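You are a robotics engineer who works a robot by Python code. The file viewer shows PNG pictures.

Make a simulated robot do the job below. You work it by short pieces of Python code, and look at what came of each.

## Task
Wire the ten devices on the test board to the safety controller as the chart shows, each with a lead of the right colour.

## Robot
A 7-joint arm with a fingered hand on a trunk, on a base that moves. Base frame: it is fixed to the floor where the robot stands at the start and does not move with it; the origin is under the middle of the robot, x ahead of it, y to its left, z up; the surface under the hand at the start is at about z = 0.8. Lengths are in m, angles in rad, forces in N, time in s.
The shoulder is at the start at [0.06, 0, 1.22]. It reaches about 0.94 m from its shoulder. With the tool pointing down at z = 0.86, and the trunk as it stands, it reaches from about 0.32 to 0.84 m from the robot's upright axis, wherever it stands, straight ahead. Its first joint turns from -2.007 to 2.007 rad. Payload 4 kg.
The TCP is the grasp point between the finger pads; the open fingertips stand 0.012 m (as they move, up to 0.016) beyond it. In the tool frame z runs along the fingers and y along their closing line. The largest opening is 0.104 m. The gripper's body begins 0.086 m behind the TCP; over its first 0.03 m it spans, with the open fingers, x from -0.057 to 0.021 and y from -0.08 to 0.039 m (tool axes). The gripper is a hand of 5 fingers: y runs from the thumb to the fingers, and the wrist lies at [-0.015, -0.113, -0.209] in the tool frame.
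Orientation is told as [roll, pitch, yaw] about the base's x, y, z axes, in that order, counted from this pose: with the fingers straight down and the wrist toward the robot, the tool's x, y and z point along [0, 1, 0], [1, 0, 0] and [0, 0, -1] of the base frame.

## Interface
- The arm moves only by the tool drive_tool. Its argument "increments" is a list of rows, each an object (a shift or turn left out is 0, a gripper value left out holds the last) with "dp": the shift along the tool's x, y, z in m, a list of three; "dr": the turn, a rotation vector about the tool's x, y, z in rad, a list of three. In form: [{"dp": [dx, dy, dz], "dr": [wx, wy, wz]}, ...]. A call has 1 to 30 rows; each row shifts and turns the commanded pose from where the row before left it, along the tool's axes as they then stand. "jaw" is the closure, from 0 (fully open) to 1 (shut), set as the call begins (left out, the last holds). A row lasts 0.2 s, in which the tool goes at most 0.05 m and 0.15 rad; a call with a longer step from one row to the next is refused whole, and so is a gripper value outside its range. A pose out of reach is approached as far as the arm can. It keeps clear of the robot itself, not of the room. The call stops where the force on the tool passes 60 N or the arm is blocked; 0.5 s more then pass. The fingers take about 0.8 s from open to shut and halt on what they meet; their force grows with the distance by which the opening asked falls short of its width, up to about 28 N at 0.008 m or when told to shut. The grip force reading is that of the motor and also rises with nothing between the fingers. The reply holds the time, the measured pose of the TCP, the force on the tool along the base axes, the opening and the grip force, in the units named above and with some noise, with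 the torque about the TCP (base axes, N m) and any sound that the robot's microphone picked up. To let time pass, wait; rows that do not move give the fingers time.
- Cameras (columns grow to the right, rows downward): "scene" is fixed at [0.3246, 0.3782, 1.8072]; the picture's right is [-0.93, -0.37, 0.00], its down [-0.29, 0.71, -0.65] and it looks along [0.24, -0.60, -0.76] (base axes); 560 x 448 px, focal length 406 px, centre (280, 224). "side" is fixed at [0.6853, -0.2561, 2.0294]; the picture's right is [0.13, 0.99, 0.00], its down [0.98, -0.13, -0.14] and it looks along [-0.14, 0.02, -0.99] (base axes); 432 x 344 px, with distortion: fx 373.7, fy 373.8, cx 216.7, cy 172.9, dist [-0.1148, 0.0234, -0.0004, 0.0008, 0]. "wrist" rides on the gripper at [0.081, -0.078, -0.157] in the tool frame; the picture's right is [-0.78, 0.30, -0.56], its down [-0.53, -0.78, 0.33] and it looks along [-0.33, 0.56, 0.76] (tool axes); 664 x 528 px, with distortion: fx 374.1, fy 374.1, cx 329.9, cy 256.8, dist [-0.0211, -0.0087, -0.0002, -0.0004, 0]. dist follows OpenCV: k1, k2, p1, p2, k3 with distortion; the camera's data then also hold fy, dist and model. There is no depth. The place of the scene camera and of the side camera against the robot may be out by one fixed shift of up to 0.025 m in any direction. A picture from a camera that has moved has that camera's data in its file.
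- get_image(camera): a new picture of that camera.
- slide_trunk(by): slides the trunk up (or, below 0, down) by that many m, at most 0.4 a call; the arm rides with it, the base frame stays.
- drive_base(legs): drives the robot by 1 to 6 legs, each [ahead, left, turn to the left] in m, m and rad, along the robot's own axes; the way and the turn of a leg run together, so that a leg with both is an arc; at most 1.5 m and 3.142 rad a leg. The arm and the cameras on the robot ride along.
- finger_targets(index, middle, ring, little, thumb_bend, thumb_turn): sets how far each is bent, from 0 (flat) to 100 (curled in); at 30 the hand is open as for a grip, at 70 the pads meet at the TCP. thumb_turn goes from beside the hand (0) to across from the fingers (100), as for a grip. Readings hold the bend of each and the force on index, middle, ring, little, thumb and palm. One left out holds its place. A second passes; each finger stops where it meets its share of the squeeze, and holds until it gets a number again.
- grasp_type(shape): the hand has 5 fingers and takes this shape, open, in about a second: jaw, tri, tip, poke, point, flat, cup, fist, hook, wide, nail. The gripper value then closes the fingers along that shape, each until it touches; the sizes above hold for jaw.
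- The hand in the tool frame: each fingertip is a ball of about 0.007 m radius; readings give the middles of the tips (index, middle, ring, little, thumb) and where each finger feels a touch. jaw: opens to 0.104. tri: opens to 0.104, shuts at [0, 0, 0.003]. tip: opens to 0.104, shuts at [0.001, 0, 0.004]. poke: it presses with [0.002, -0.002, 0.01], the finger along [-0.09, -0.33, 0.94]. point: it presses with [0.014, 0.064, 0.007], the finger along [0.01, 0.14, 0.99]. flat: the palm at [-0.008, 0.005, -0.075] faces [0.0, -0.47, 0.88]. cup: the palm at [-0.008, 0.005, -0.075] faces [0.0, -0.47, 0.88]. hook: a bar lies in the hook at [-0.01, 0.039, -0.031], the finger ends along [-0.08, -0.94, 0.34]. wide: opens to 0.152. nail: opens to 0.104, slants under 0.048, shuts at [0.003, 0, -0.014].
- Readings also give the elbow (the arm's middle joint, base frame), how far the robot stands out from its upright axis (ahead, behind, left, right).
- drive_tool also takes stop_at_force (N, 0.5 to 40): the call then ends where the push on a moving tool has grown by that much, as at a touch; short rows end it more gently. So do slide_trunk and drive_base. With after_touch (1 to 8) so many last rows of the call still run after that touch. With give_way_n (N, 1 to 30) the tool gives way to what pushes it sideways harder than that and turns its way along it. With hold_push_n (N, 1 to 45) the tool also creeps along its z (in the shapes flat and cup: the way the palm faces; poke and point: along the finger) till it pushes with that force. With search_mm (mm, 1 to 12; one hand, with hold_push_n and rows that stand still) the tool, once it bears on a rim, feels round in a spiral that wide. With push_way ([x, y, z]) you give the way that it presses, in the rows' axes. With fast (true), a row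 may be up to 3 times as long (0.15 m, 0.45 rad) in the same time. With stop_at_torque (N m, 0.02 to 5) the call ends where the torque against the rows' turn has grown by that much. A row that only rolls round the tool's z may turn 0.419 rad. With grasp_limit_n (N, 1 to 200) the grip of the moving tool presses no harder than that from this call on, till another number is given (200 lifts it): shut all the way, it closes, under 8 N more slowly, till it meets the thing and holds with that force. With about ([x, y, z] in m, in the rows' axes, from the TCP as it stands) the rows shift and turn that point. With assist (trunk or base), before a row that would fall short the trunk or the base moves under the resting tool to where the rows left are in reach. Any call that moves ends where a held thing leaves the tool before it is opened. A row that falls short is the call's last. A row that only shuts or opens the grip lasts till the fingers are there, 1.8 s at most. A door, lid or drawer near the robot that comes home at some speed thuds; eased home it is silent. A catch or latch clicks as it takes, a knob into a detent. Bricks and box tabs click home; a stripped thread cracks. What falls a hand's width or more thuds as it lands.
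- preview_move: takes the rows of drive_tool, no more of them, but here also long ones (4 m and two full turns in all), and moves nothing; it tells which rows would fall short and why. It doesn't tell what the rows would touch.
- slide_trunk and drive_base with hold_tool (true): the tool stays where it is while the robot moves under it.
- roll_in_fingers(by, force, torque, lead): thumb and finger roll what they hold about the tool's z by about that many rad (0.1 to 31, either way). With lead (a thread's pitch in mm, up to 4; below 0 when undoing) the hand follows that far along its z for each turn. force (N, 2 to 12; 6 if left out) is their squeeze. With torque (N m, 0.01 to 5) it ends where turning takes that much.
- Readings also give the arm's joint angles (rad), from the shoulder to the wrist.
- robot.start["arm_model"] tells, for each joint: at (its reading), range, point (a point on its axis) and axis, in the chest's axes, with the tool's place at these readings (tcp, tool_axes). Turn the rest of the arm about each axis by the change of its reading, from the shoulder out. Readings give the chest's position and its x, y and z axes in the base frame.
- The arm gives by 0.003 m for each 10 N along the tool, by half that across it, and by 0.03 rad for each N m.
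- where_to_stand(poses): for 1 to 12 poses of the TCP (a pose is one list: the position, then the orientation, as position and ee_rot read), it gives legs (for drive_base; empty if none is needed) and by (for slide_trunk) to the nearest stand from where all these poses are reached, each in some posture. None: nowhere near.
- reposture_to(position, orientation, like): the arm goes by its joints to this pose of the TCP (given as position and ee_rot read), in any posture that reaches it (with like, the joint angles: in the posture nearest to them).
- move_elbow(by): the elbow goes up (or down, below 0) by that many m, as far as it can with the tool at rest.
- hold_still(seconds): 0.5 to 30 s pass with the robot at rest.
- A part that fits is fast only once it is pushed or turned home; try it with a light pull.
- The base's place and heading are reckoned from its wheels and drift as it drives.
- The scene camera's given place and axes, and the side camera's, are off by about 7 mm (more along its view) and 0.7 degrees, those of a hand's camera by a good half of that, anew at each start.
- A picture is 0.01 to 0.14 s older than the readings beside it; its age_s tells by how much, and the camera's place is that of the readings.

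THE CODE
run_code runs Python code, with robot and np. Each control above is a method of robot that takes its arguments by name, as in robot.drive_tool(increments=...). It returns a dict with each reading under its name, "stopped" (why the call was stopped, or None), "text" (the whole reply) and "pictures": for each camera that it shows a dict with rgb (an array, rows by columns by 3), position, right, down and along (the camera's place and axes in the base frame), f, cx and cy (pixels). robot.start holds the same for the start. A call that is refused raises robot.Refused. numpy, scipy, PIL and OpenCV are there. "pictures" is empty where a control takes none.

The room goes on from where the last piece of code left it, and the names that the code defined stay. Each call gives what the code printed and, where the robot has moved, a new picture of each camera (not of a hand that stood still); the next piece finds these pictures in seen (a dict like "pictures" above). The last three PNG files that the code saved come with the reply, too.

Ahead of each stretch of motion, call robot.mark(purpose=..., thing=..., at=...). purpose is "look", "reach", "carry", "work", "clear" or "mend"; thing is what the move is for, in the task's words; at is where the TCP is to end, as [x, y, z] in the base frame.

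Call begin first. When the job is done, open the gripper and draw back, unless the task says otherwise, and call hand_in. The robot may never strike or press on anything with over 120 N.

Request:
begin()

```text
The code runs in /workdir/runs/start0.
t: 0.0
position: [0.3603, -0.3174, 1.1545]
ee_rot: [0.0, 0.0, 0.001]
ft_force: [-0.1, 0.1, -0.5]
moment: [-0.01, 0.03, -0.02]
finger_gap: 0.1038
grip_force: 0.1
shape: jaw
bend: [30.0, 30.0, 30.0, 30.0, 30.0, 97.0]
finger forces: [0.1, 0.0, 0.1, 0.0, 0.0, 0.0]
fingertips: [[0.0063, 0.0585, 0.003], [-0.0108, 0.0594, 0.004], [-0.0273, 0.0591, 0.0001], [-0.0431, 0.0571, -0.0187], [-0.0001, -0.0591, 0.0018]]
joint angles: [1.065, 0.26, 0.002, 1.899, 0.808, 0.813, -1.585]
elbow: [0.1063, -0.0781, 1.5598]
trunk travel left (down, up): [-0.8, 0.19]
robot x, y, heading: [0.0015, 0.0028, -0.003]
stands out: [0.436, 0.276, 0.276, 0.381]
chest position: [0.0007, -0.0009, 1.2202]
chest axes: [[1.0, 0.0, -0.0006], [0.0, 1.0, 0.0003], [0.0006, -0.0003, 1.0]]
at 0 s; pictures: scene, wrist, side
```

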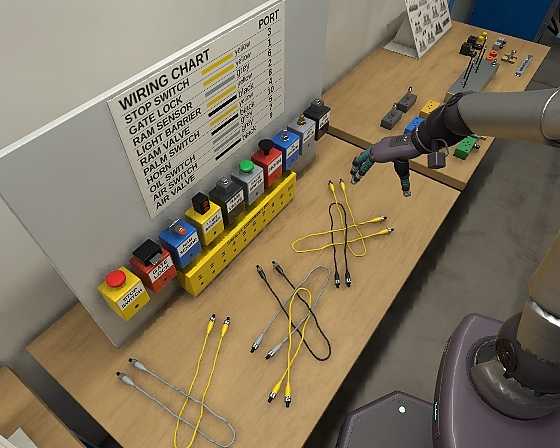

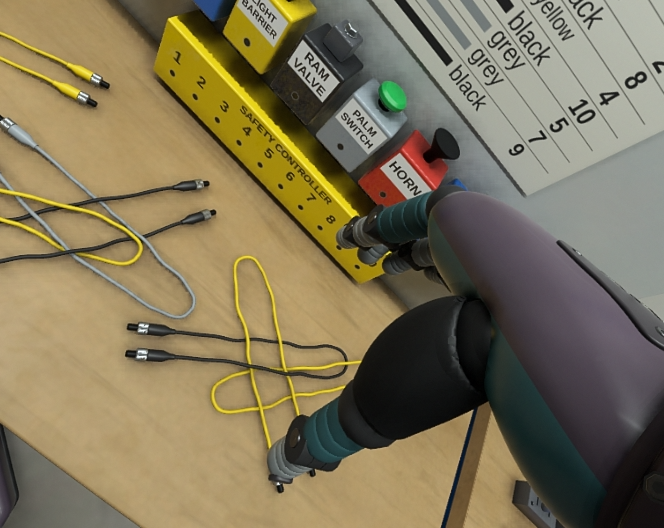

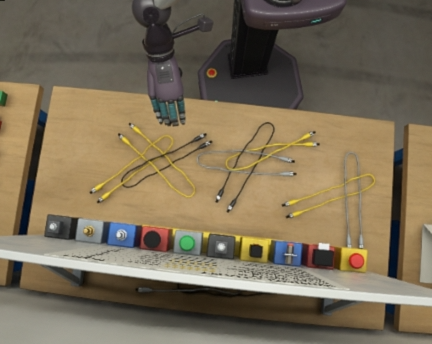

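```python
import numpy as np, cv2
from PIL import Image
print(robot.start.keys())
for k,v in robot.start.items():
    if k not in ('pictures',): print(k, ':', v)
P=robot.start['pictures']
for k,v in P.items():
    print(k, {a:b for a,b in v.items() if a!='rgb'}, v['rgb'].shape)
def save(img,name,box=None,s=3):
    im=img if box is None else img[box[1]:box[3],box[0]:box[2]]
    im=cv2.resize(im,None,fx=s,fy=s,interpolation=cv2.INTER_CUBIC)
    Image.fromarray(im).save(name)
save(P['scene']['rgb'],'a.png',(90,0,350,240),5)
save(P['side']['rgb'],'b.png',(20,80,410,320),4)
save(P['wrist']['rgb'],'c.png',None,2)
```

```text
dict_keys(['stopped', 'text', 't', 'position', 'ee_rot', 'ft_force', 'moment', 'finger_gap', 'grip_force', 'shape', 'bend', 'finger forces', 'fingertips', 'joint angles', 'elbow', 'trunk travel left (down, up)', 'robot x, y, heading', 'stands out', 'chest position', 'chest axes', 'pictures', 'arm_model'])
stopped : None
text : t: 0.0
position: [0.3603, -0.3174, 1.1545]
ee_rot: [0.0, 0.0, 0.001]
ft_force: [-0.1, 0.1, -0.5]
moment: [-0.01, 0.03, -0.02]
finger_gap: 0.1038
grip_force: 0.1
shape: jaw
bend: [30.0, 30.0, 30.0, 30.0, 30.0, 97.0]
finger forces: [0.1, 0.0, 0.1, 0.0, 0.0, 0.0]
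fingertips: [[0.0063, 0.0585, 0.003], [-0.0108, 0.0594, 0.004], [-0.0273, 0.0591, 0.0001], [-0.0431, 0.0571, -0.0187], [-0.0001, -0.0591, 0.0018]]
joint angles: [1.065, 0.26, 0.002, 1.899, 0.808, 0.813, -1.585]
elbow: [0.1063, -0.0781, 1.5598]
trunk travel left (down, up): [-0.8, 0.19]
robot x, y, heading: [0.0015, 0.0028, -0.003]
stands out: [0.436, 0.276, 0.276, 0.381]
chest position: [0.0007, -0.0009, 1.2202]
chest axes: [[1.0, 0.0, -0.0006], [0.0, 1.0, 0.0003], [0.0006, -0.0003, 1.0]]
t : 0.0
position : [0.3603, -0.3174, 1.1545]
ee_rot : [0.0, 0.0, 0.001]
ft_force : [-0.1, 0.1, -0.5]
moment : [-0.01, 0.03, -0.02]
finger_gap : 0.1038
grip_force : 0.1
shape : jaw
bend : [30.0, 30.0, 30.0, 30.0, 30.0, 97.0]
finger forces : [0.1, 0.0, 0.1, 0.0, 0.0, 0.0]
fingertips : [[0.0063, 0.0585, 0.003], [-0.0108, 0.0594, 0.004], [-0.0273, 0.0591, 0.0001], [-0.0431, 0.0571, -0.0187], [-0.0001, -0.0591, 0.0018]]
joint angles : [1.065, 0.26, 0.002, 1.899, 0.808, 0.813, -1.585]
elbow : [0.1063, -0.0781, 1.5598]
trunk travel left (down, up) : [-0.8, 0.19]
robot x, y, heading : [0.0015, 0.0028, -0.003]
stands out : [0.436, 0.276, 0.276, 0.381]
chest position : [0.0007, -0.0009, 1.2202]
chest axes : [[1.0, 0.0, -0.0006], [0.0, 1.0, 0.0003], [0.0006, -0.0003, 1.0]]
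arm_model : {'at': [1.0643, 0.25936, 0.00262, 1.89944, 0.80756, 0.81315, -1.58406], 'range': [[-1.95477, 1.95477], [-0.31416, 2.70526], [-2.56563, 2.56563], [0.03491, 2.6529], [-2.86234, 2.86234], [-2.00713, 2.00713], [-3.00197, 3.00197]], 'point': [[0.0593, 0.0004, -0.0999], [0.0593, 0.0004, 0.0001], [0.0723, -0.0231, 0.1017], [0.1026, -0.0779, 0.3385], [0.1481, -0.1593, 0.2764], [0.2447, -0.3323, 0.1445], [0.2869, -0.3323, 0.0887]], 'axis': [[0.0006, -0.0003, -1.0], [0.8744, 0.4851, 0.0004], [0.1238, -0.2239, 0.9667], [0.8733, 0.4873, 0.001], [0.4061, -0.7266, -0.5542], [0.7983, -0.0131, 0.6022], [0.6022, -0.0004, -0.7983]], 'slides': [False, False, False, False, False, False, False], 'tcp': [0.3583, -0.3174, -0.0646], 'tool_axes': [[0.0, 1.0, -0.0005], [1.0, 0.0, 0.0005], [0.0005, -0.0005, -1.0]]}
scene {'position': array([0.3246, 0.3782, 1.8072]), 'right': array([-0.9273, -0.3744,  0.    ]), 'down': array([-0.2858,  0.7079, -0.6459]), 'along': array([ 0.2418, -0.5989, -0.7634]), 'f': 405.8, 'cx': 280.0, 'cy': 224.0, 'age_s': 0.074} (448, 560, 3)
wrist {'position': array([ 0.2821, -0.2368,  1.3116]), 'right': array([ 0.2962, -0.7751,  0.558 ]), 'down': array([-0.7769, -0.5354, -0.3313]), 'along': array([ 0.5556, -0.3354, -0.7608]), 'f': 374.1, 'cx': 329.9, 'cy': 256.8, 'fy': 374.1, 'dist': array([-0.0211, -0.0087, -0.0002, -0.0004,  0.    ]), 'model': 'radial', 'age_s': 0.016} (528, 664, 3)
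side {'position': array([ 0.6853, -0.2561,  2.0294]), 'right': array([0.1343, 0.9909, 0.    ]), 'down': array([ 0.9806, -0.1329, -0.1439]), 'along': array([-0.1426,  0.0193, -0.9896]), 'f': 373.7, 'cx': 216.7, 'cy': 172.9, 'fy': 373.8, 'dist': array([-0.1148,  0.0234, -0.0004,  0.0008,  0.    ]), 'model': 'radial', 'age_s': 0.066} (344, 432, 3)
at 0 s; pictures: a.png, b.png, c.png
```

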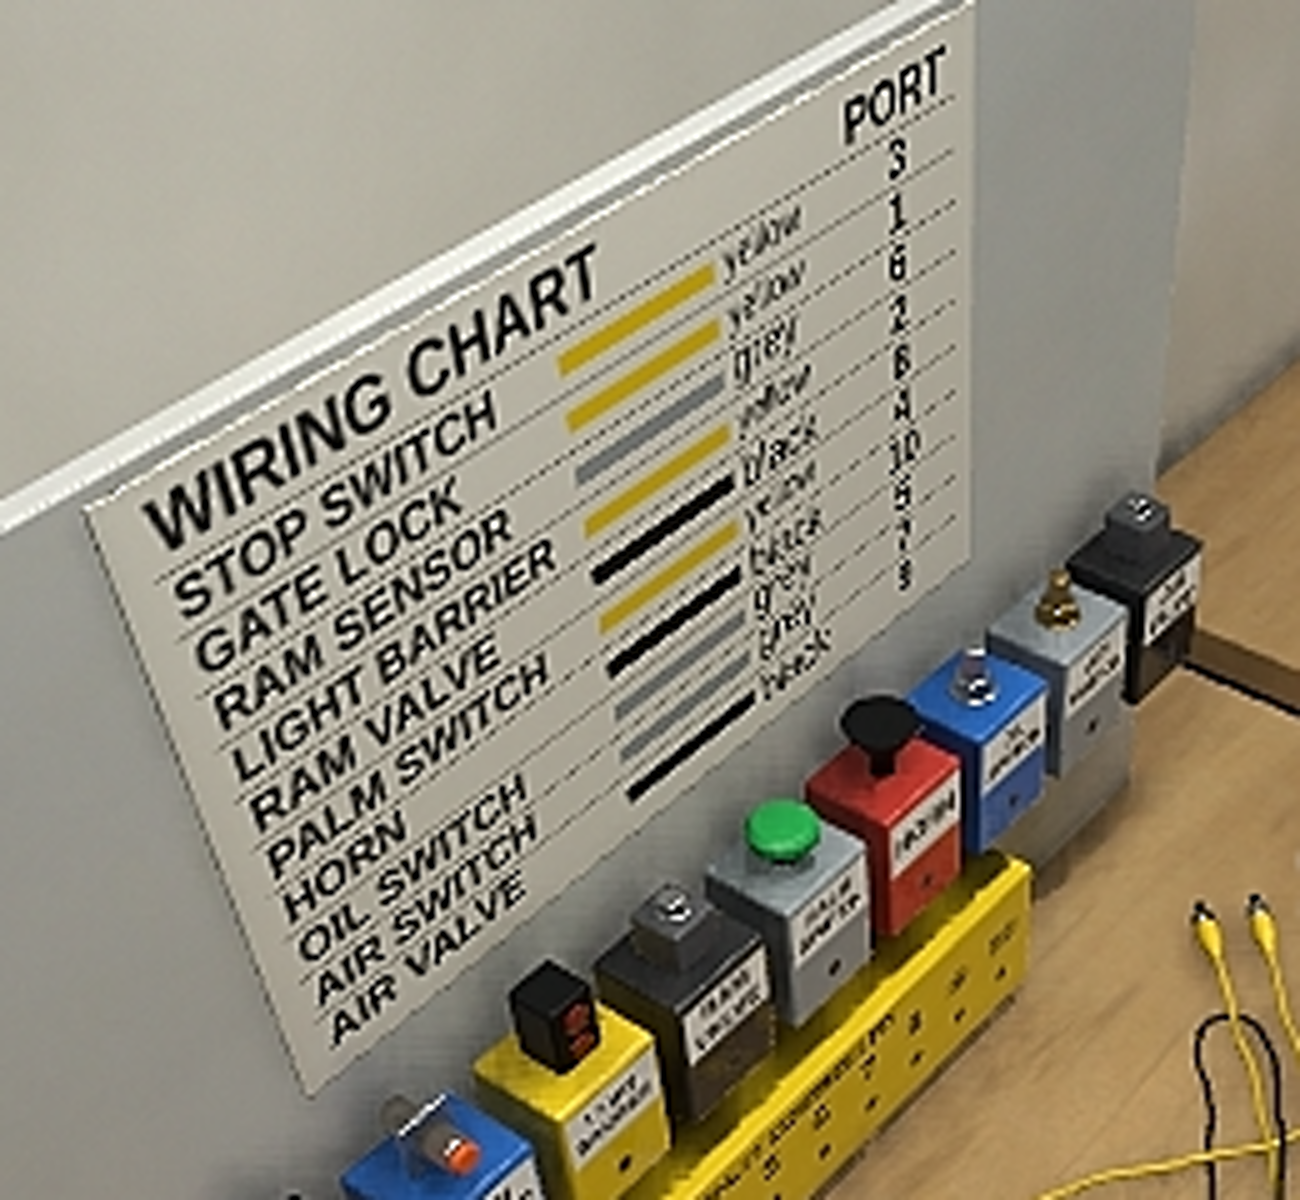

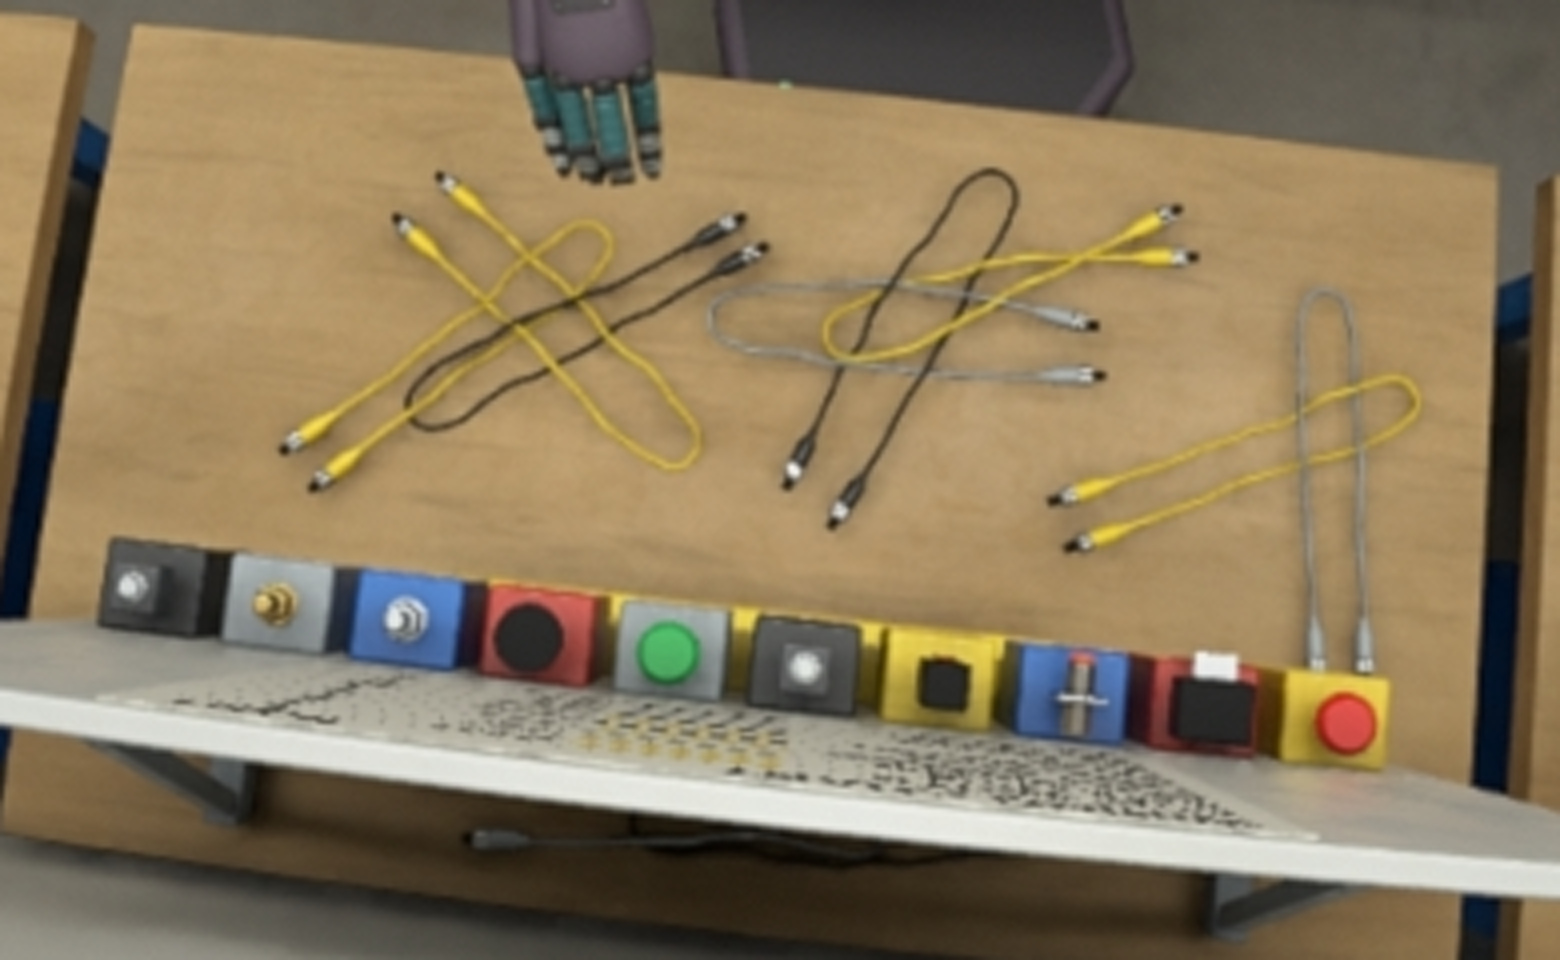

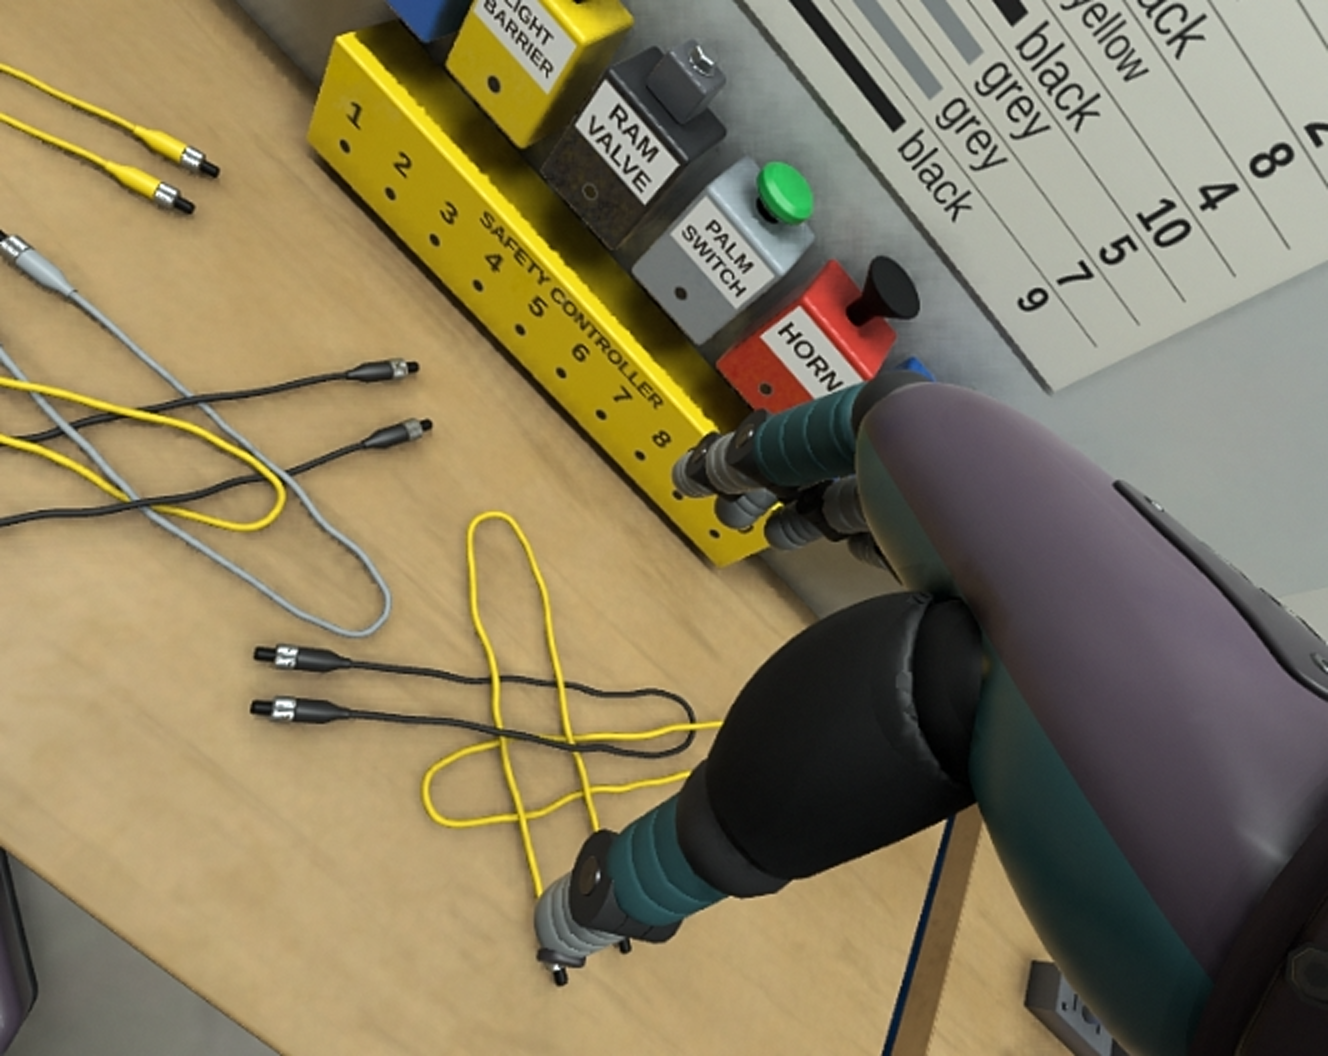

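```python
save(P['scene']['rgb'],'a.png',None,3)
save(P['side']['rgb'],'b.png',None,4)
save(P['side']['rgb'],'c.png',(100,260,340,344),7)
```

```text
at 0 s; pictures: a.png, b.png, c.png
```

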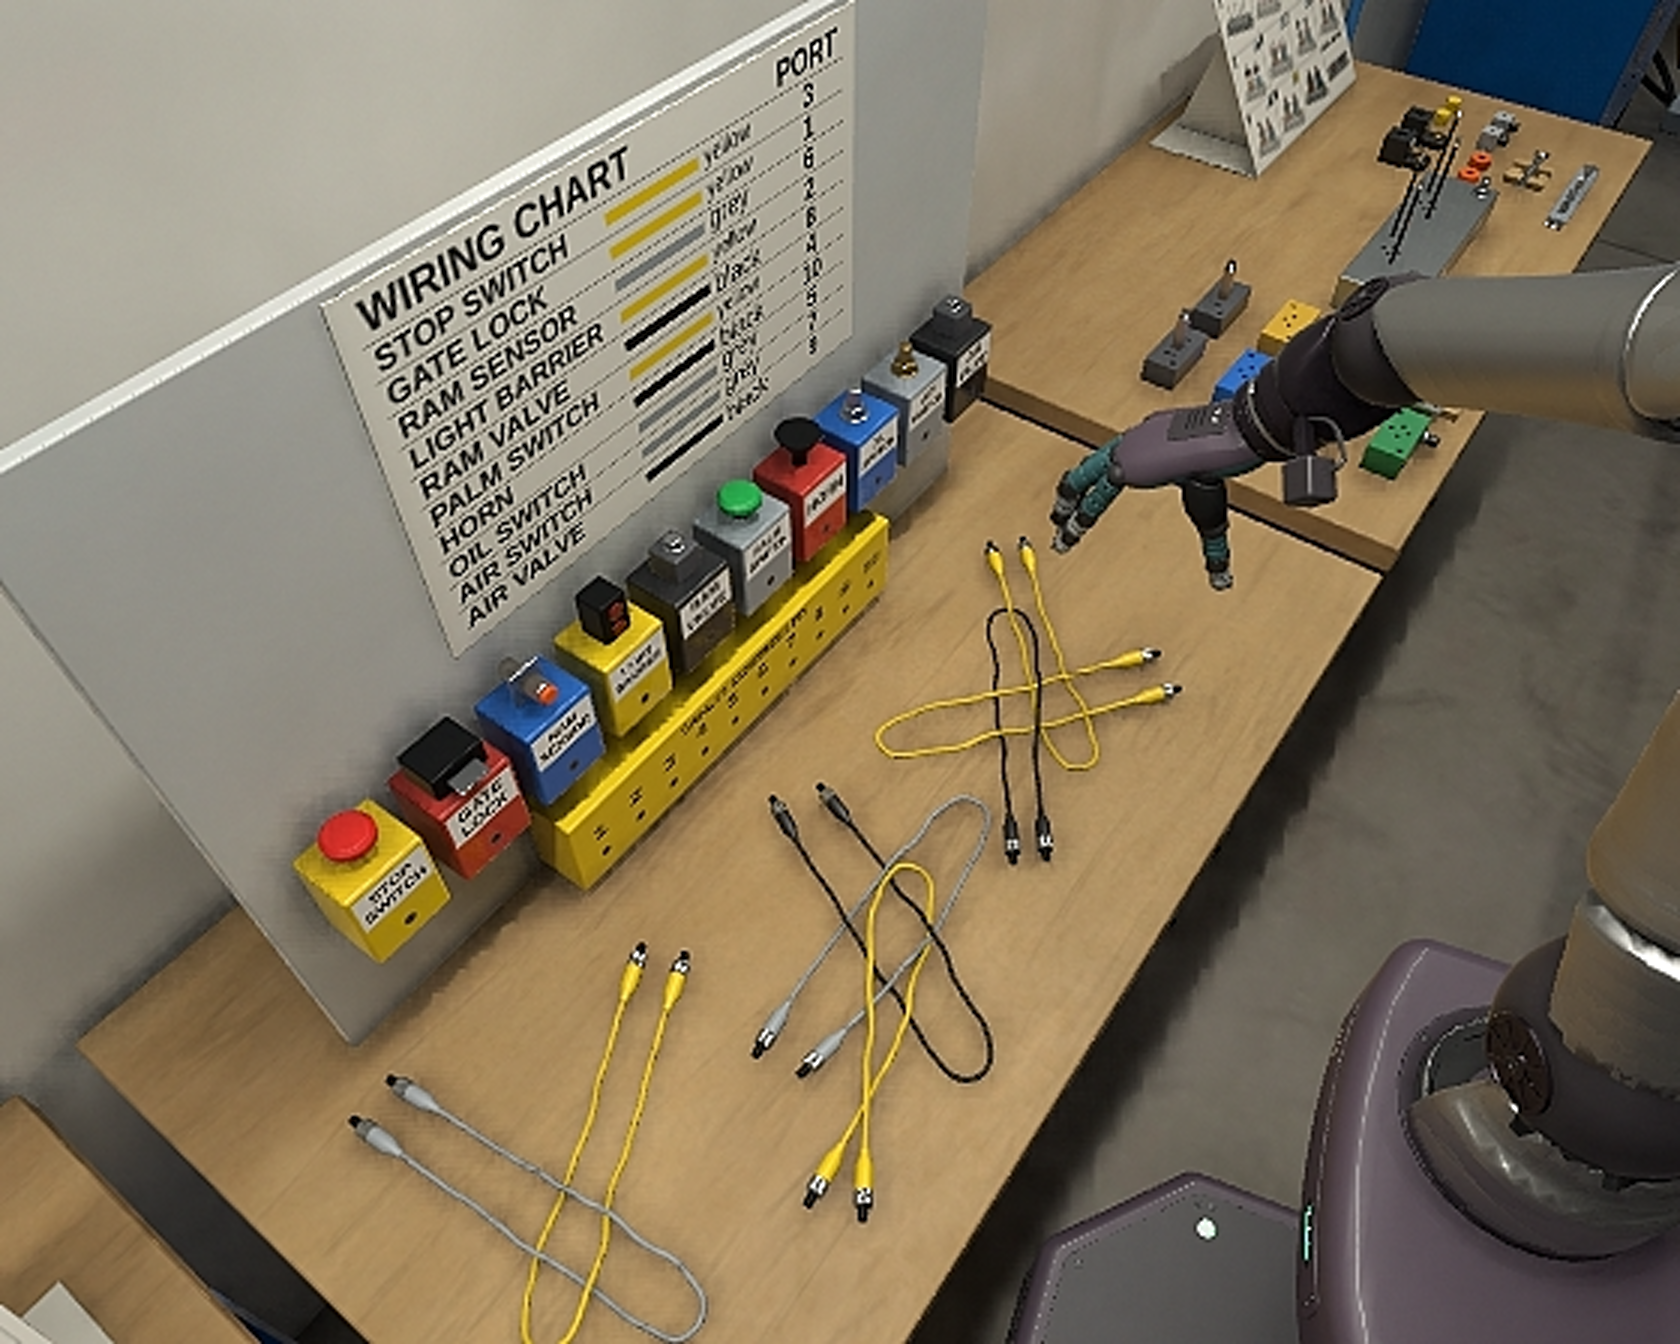

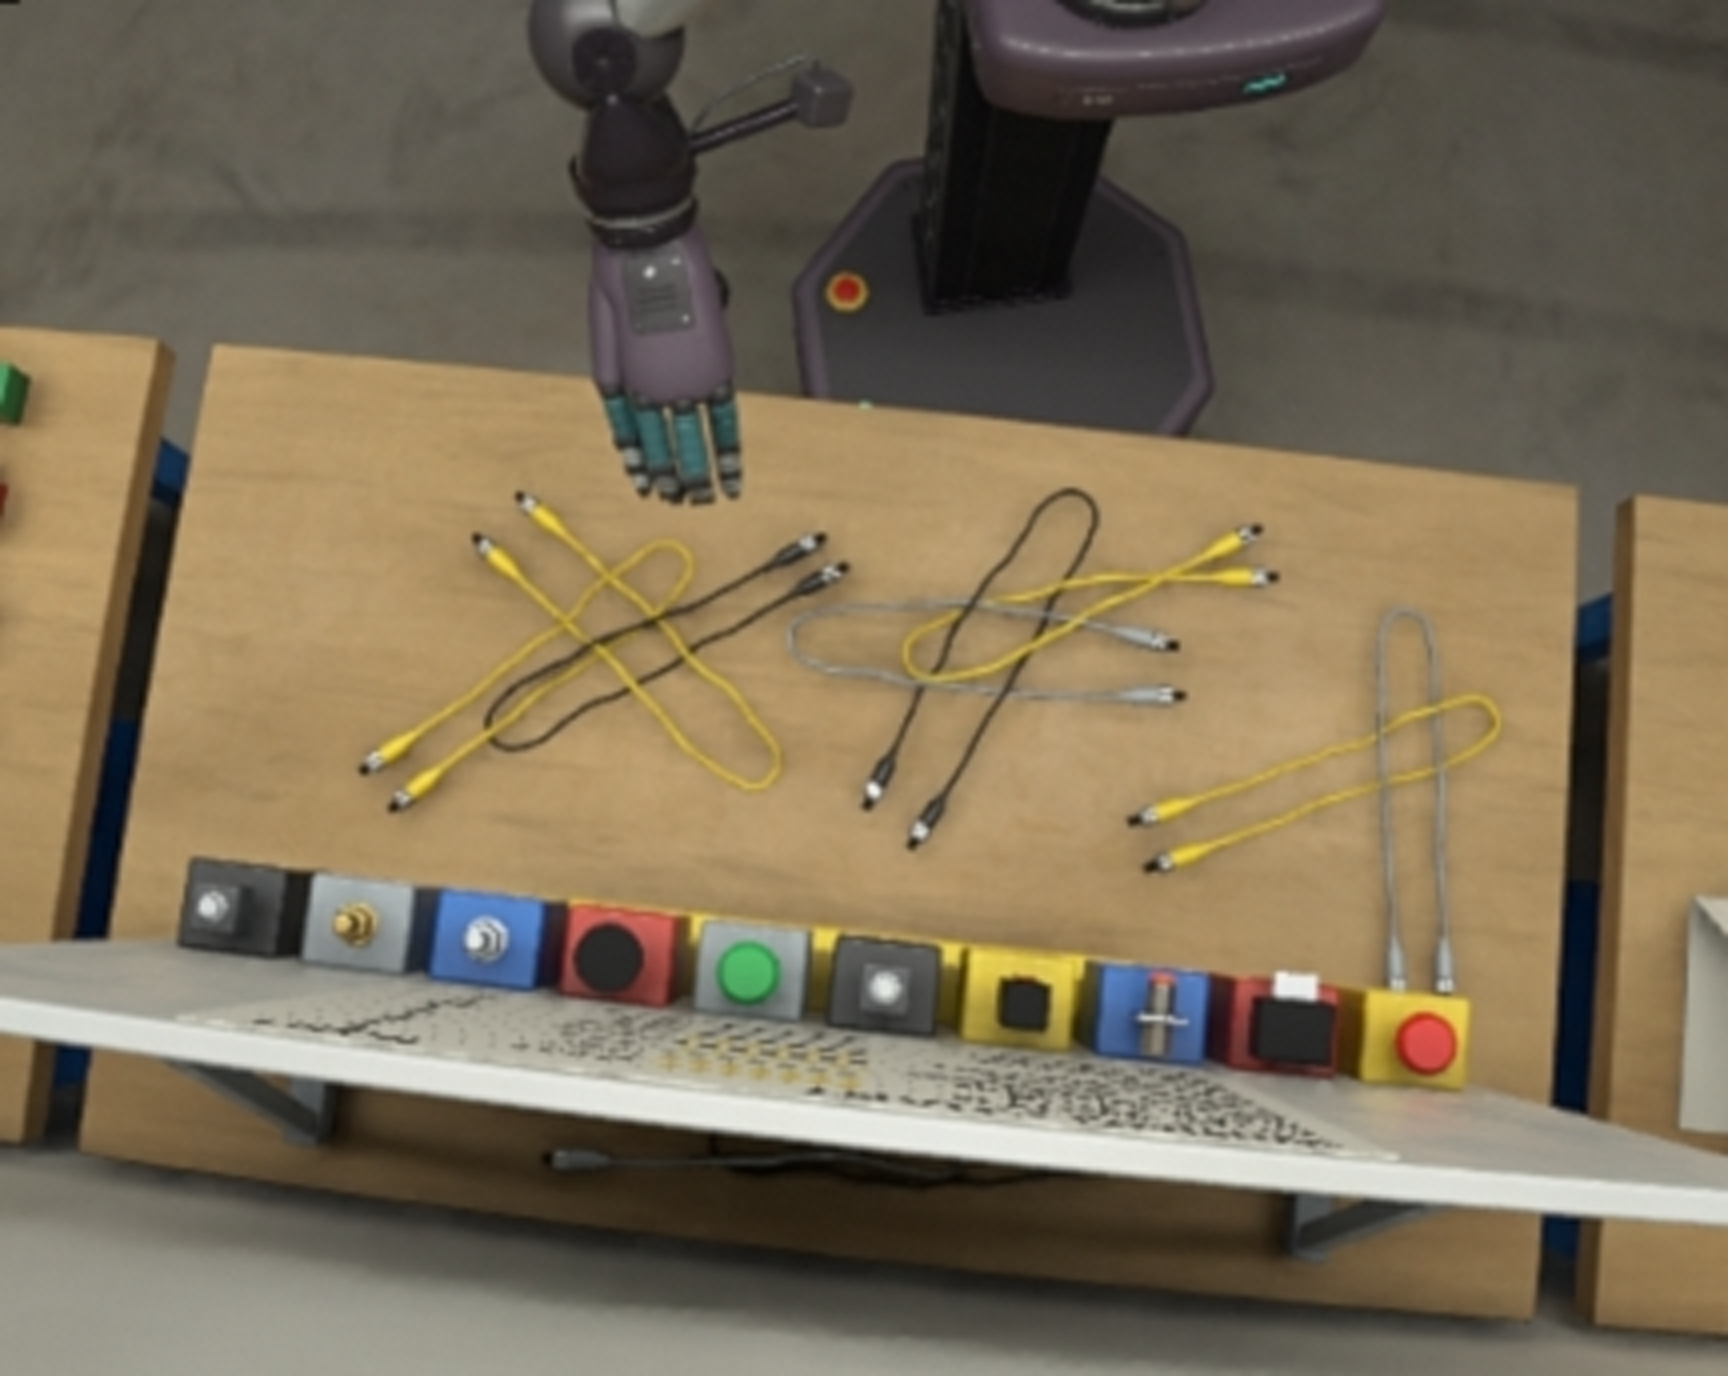

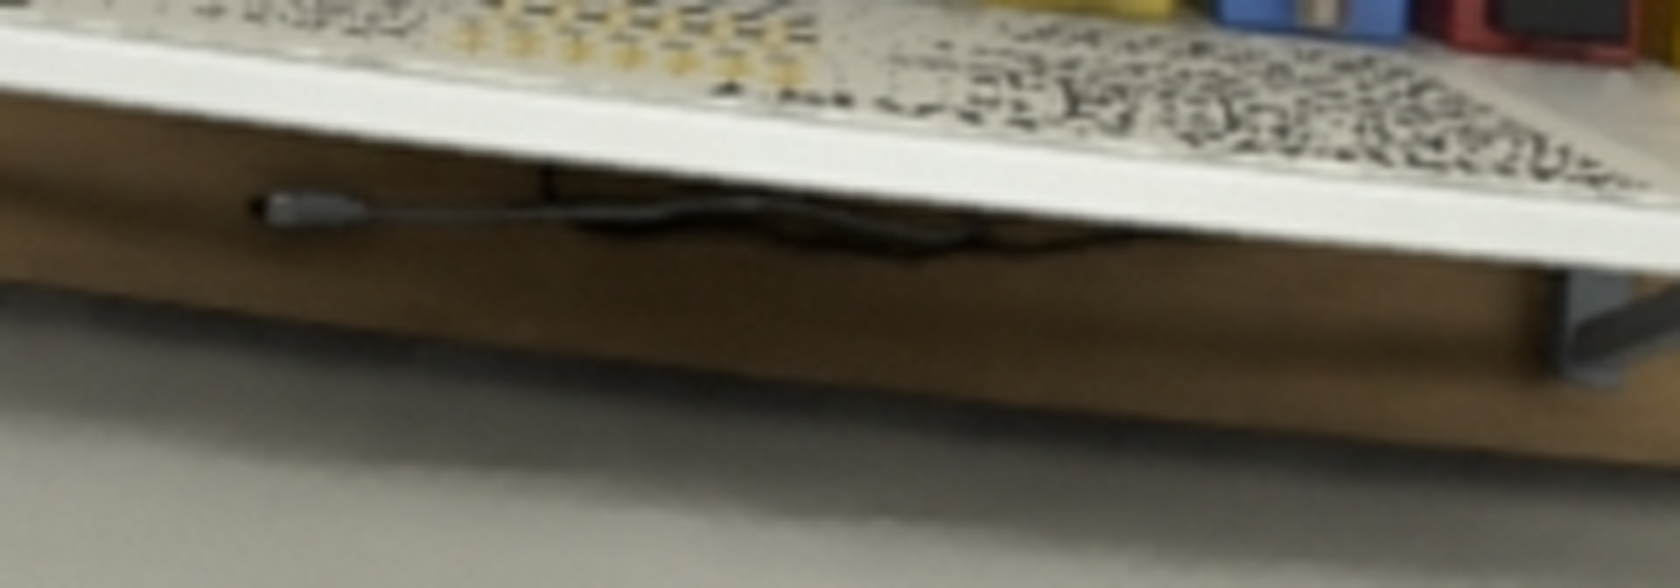

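```python
def grab(cam,n=6):
    ims=[];c=None
    for i in range(n):
        r=robot.get_image(camera=cam); c=r['pictures'][cam]; ims.append(c['rgb'].astype(np.float32))
    c=dict(c); c['rgb']=np.clip(np.mean(ims,0),0,255).astype(np.uint8); return c
S0=grab('scene',8); D0=grab('side',8); W0=grab('wrist',8)
def crop(img,box,s,name,step=10):
    im=img[box[1]:box[3],box[0]:box[2]]
    im=cv2.resize(im,None,fx=s,fy=s,interpolation=cv2.INTER_CUBIC).copy()
    for x in range((box[0]//step+1)*step,box[2],step):
        X=int((x-box[0]+0.5)*s); cv2.line(im,(X,0),(X,8),(255,0,255),1)
        if x%(2*step)==0: cv2.putText(im,str(x),(X-12,20),0,0.4,(255,0,255),1)
    for y in range((box[1]//step+1)*step,box[3],step):
        Y=int((y-box[1]+0.5)*s); cv2.line(im,(0,Y),(8,Y),(255,0,255),1)
        if y%(2*step)==0: cv2.putText(im,str(y),(10,Y+4),0,0.4,(255,0,255),1)
    Image.fromarray(im).save(name)
crop(S0['rgb'],(90,180,260,340),8,'a.png')
crop(S0['rgb'],(200,90,370,250),8,'b.png')
crop(W0['rgb'],(140,0,440,300),5,'c.png')
```

```text
at 0 s; pictures: a.png, b.png, c.png
```

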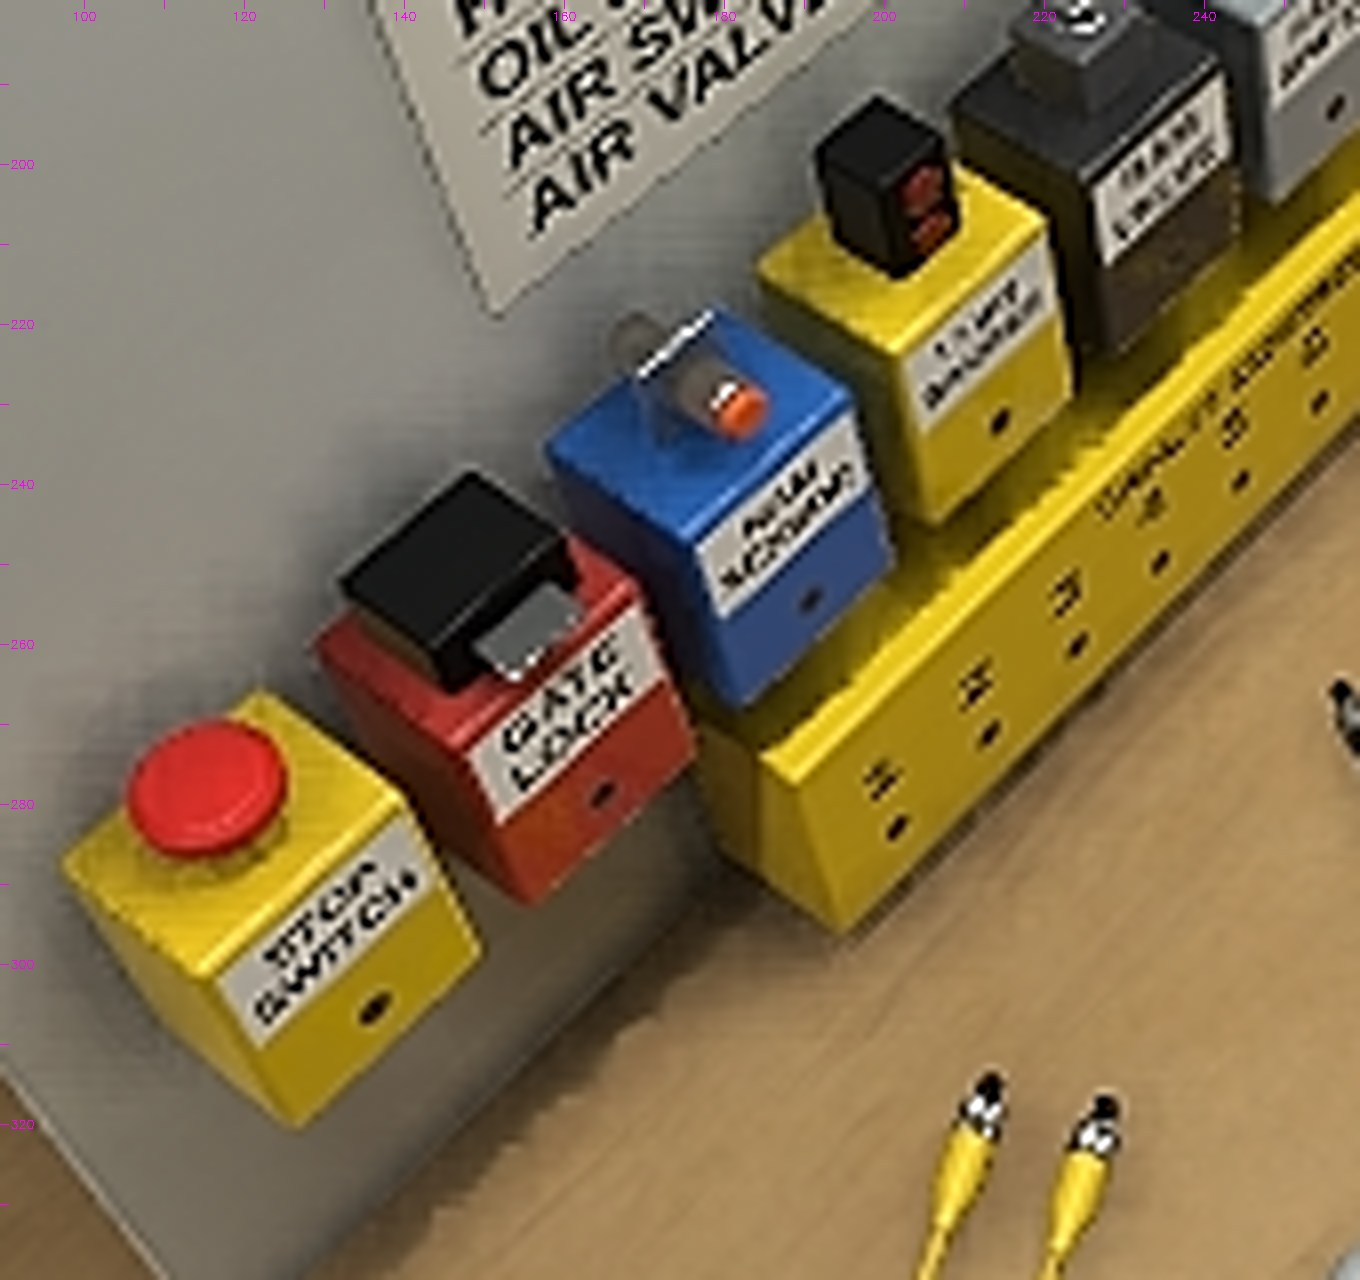

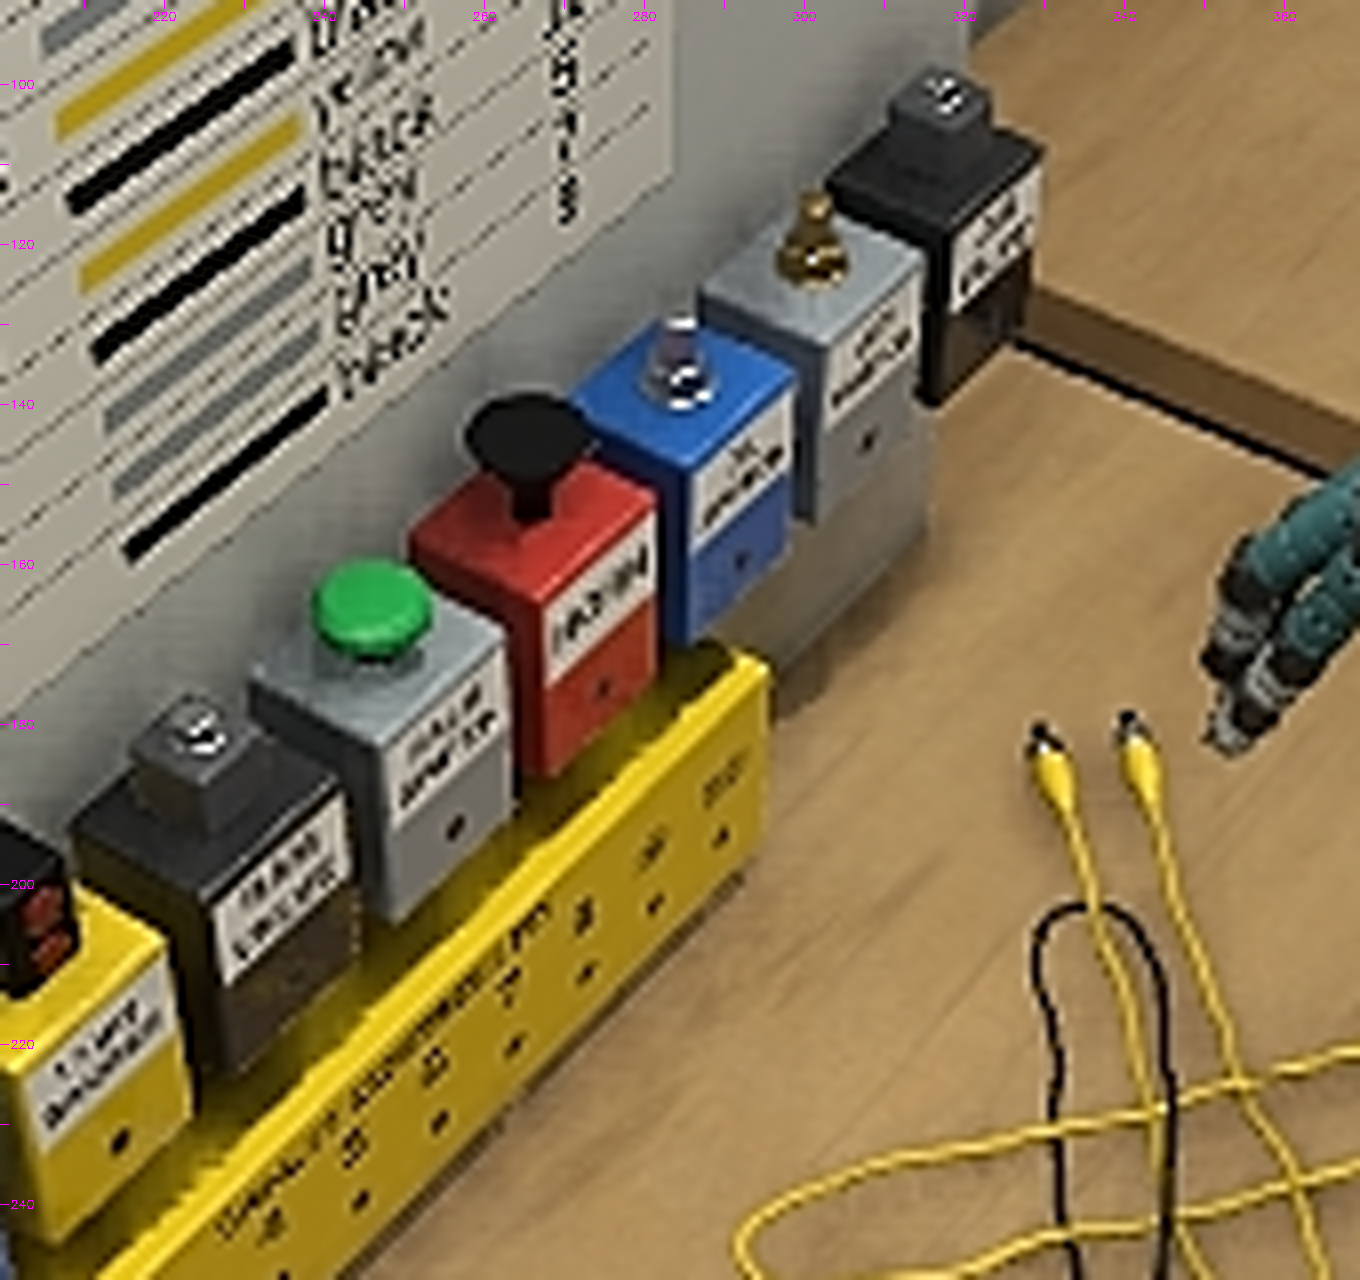

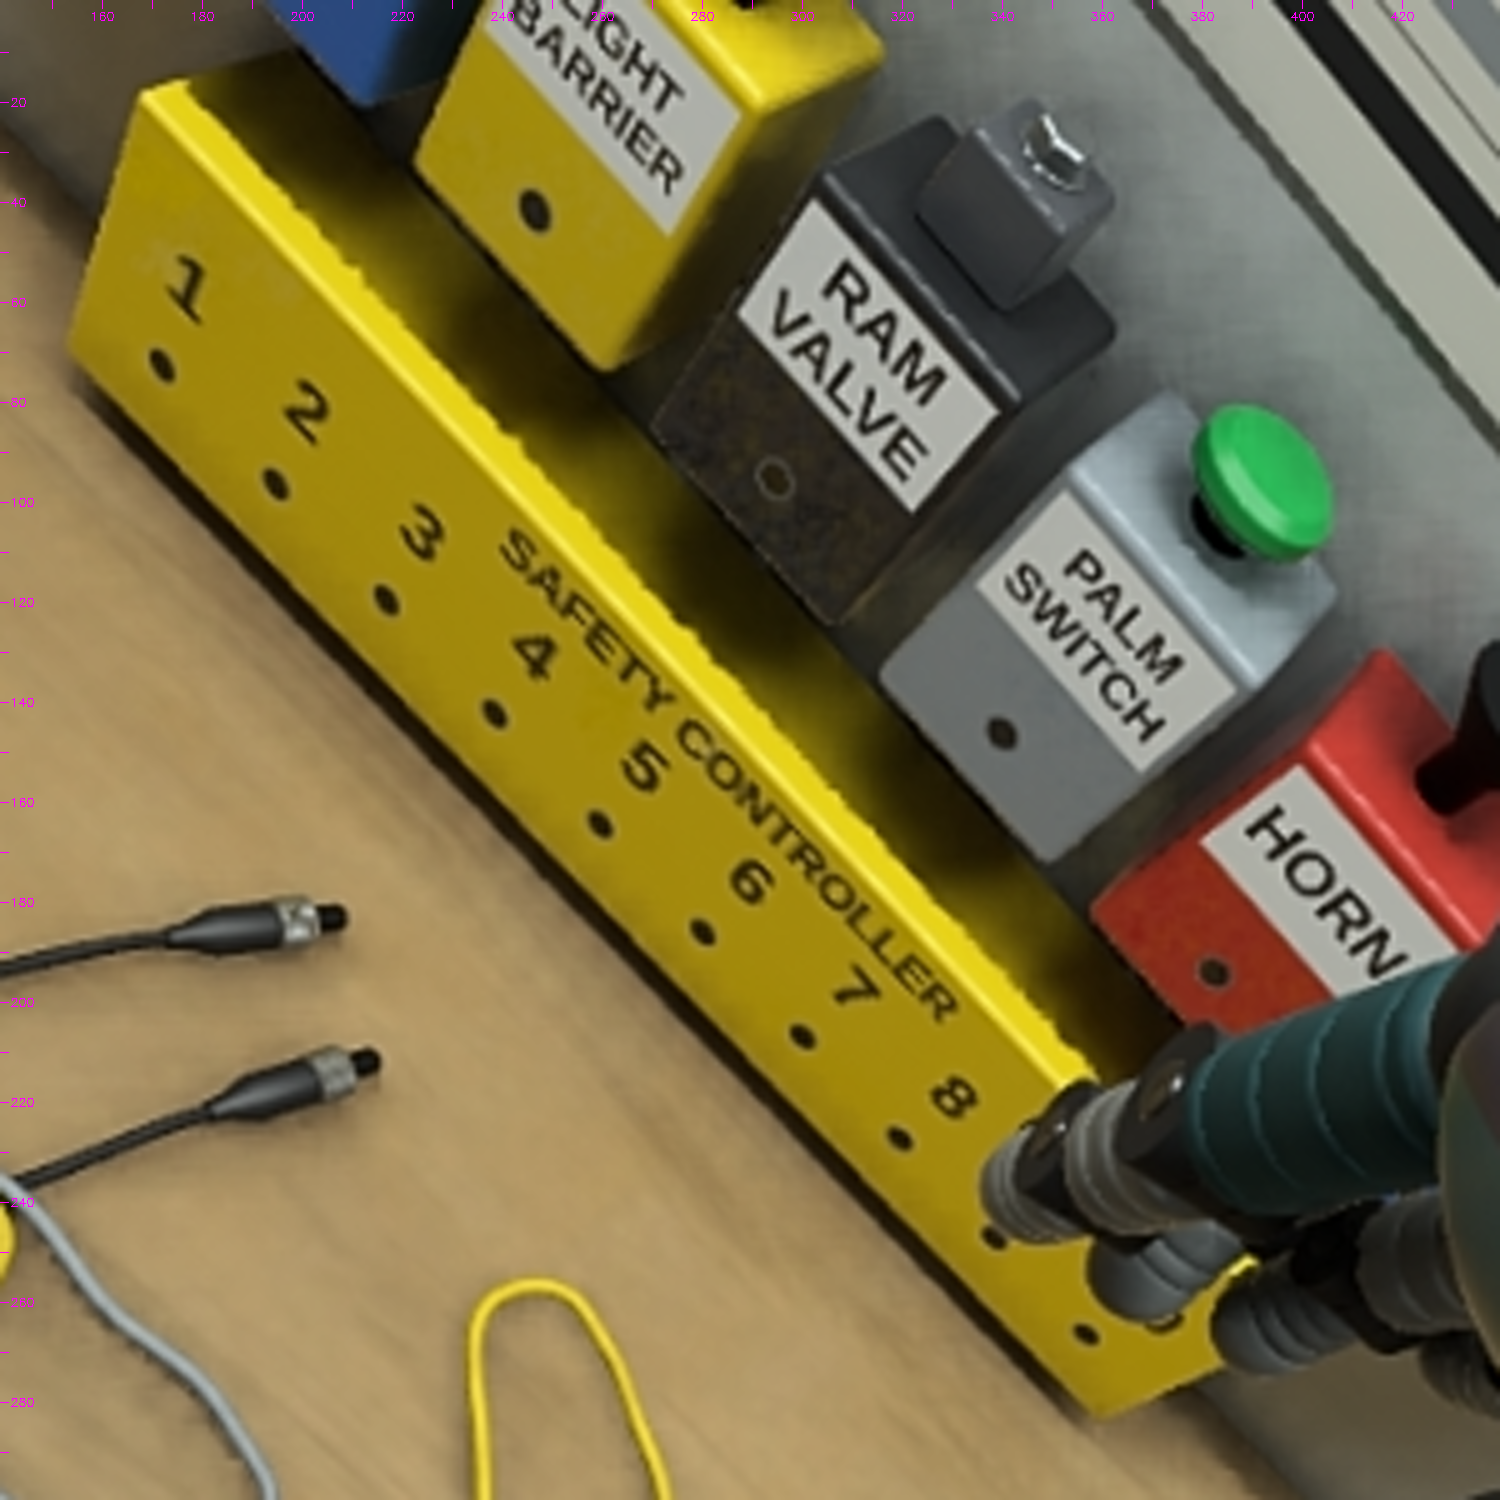

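```python
crop(S0['rgb'],(100,240,400,448),5,'a.png')
crop(D0['rgb'],(80,110,380,260),5,'b.png')
crop(W0['rgb'],(0,50,330,500),3,'c.png')
```

```text
at 0 s; pictures: a.png, b.png, c.png
```

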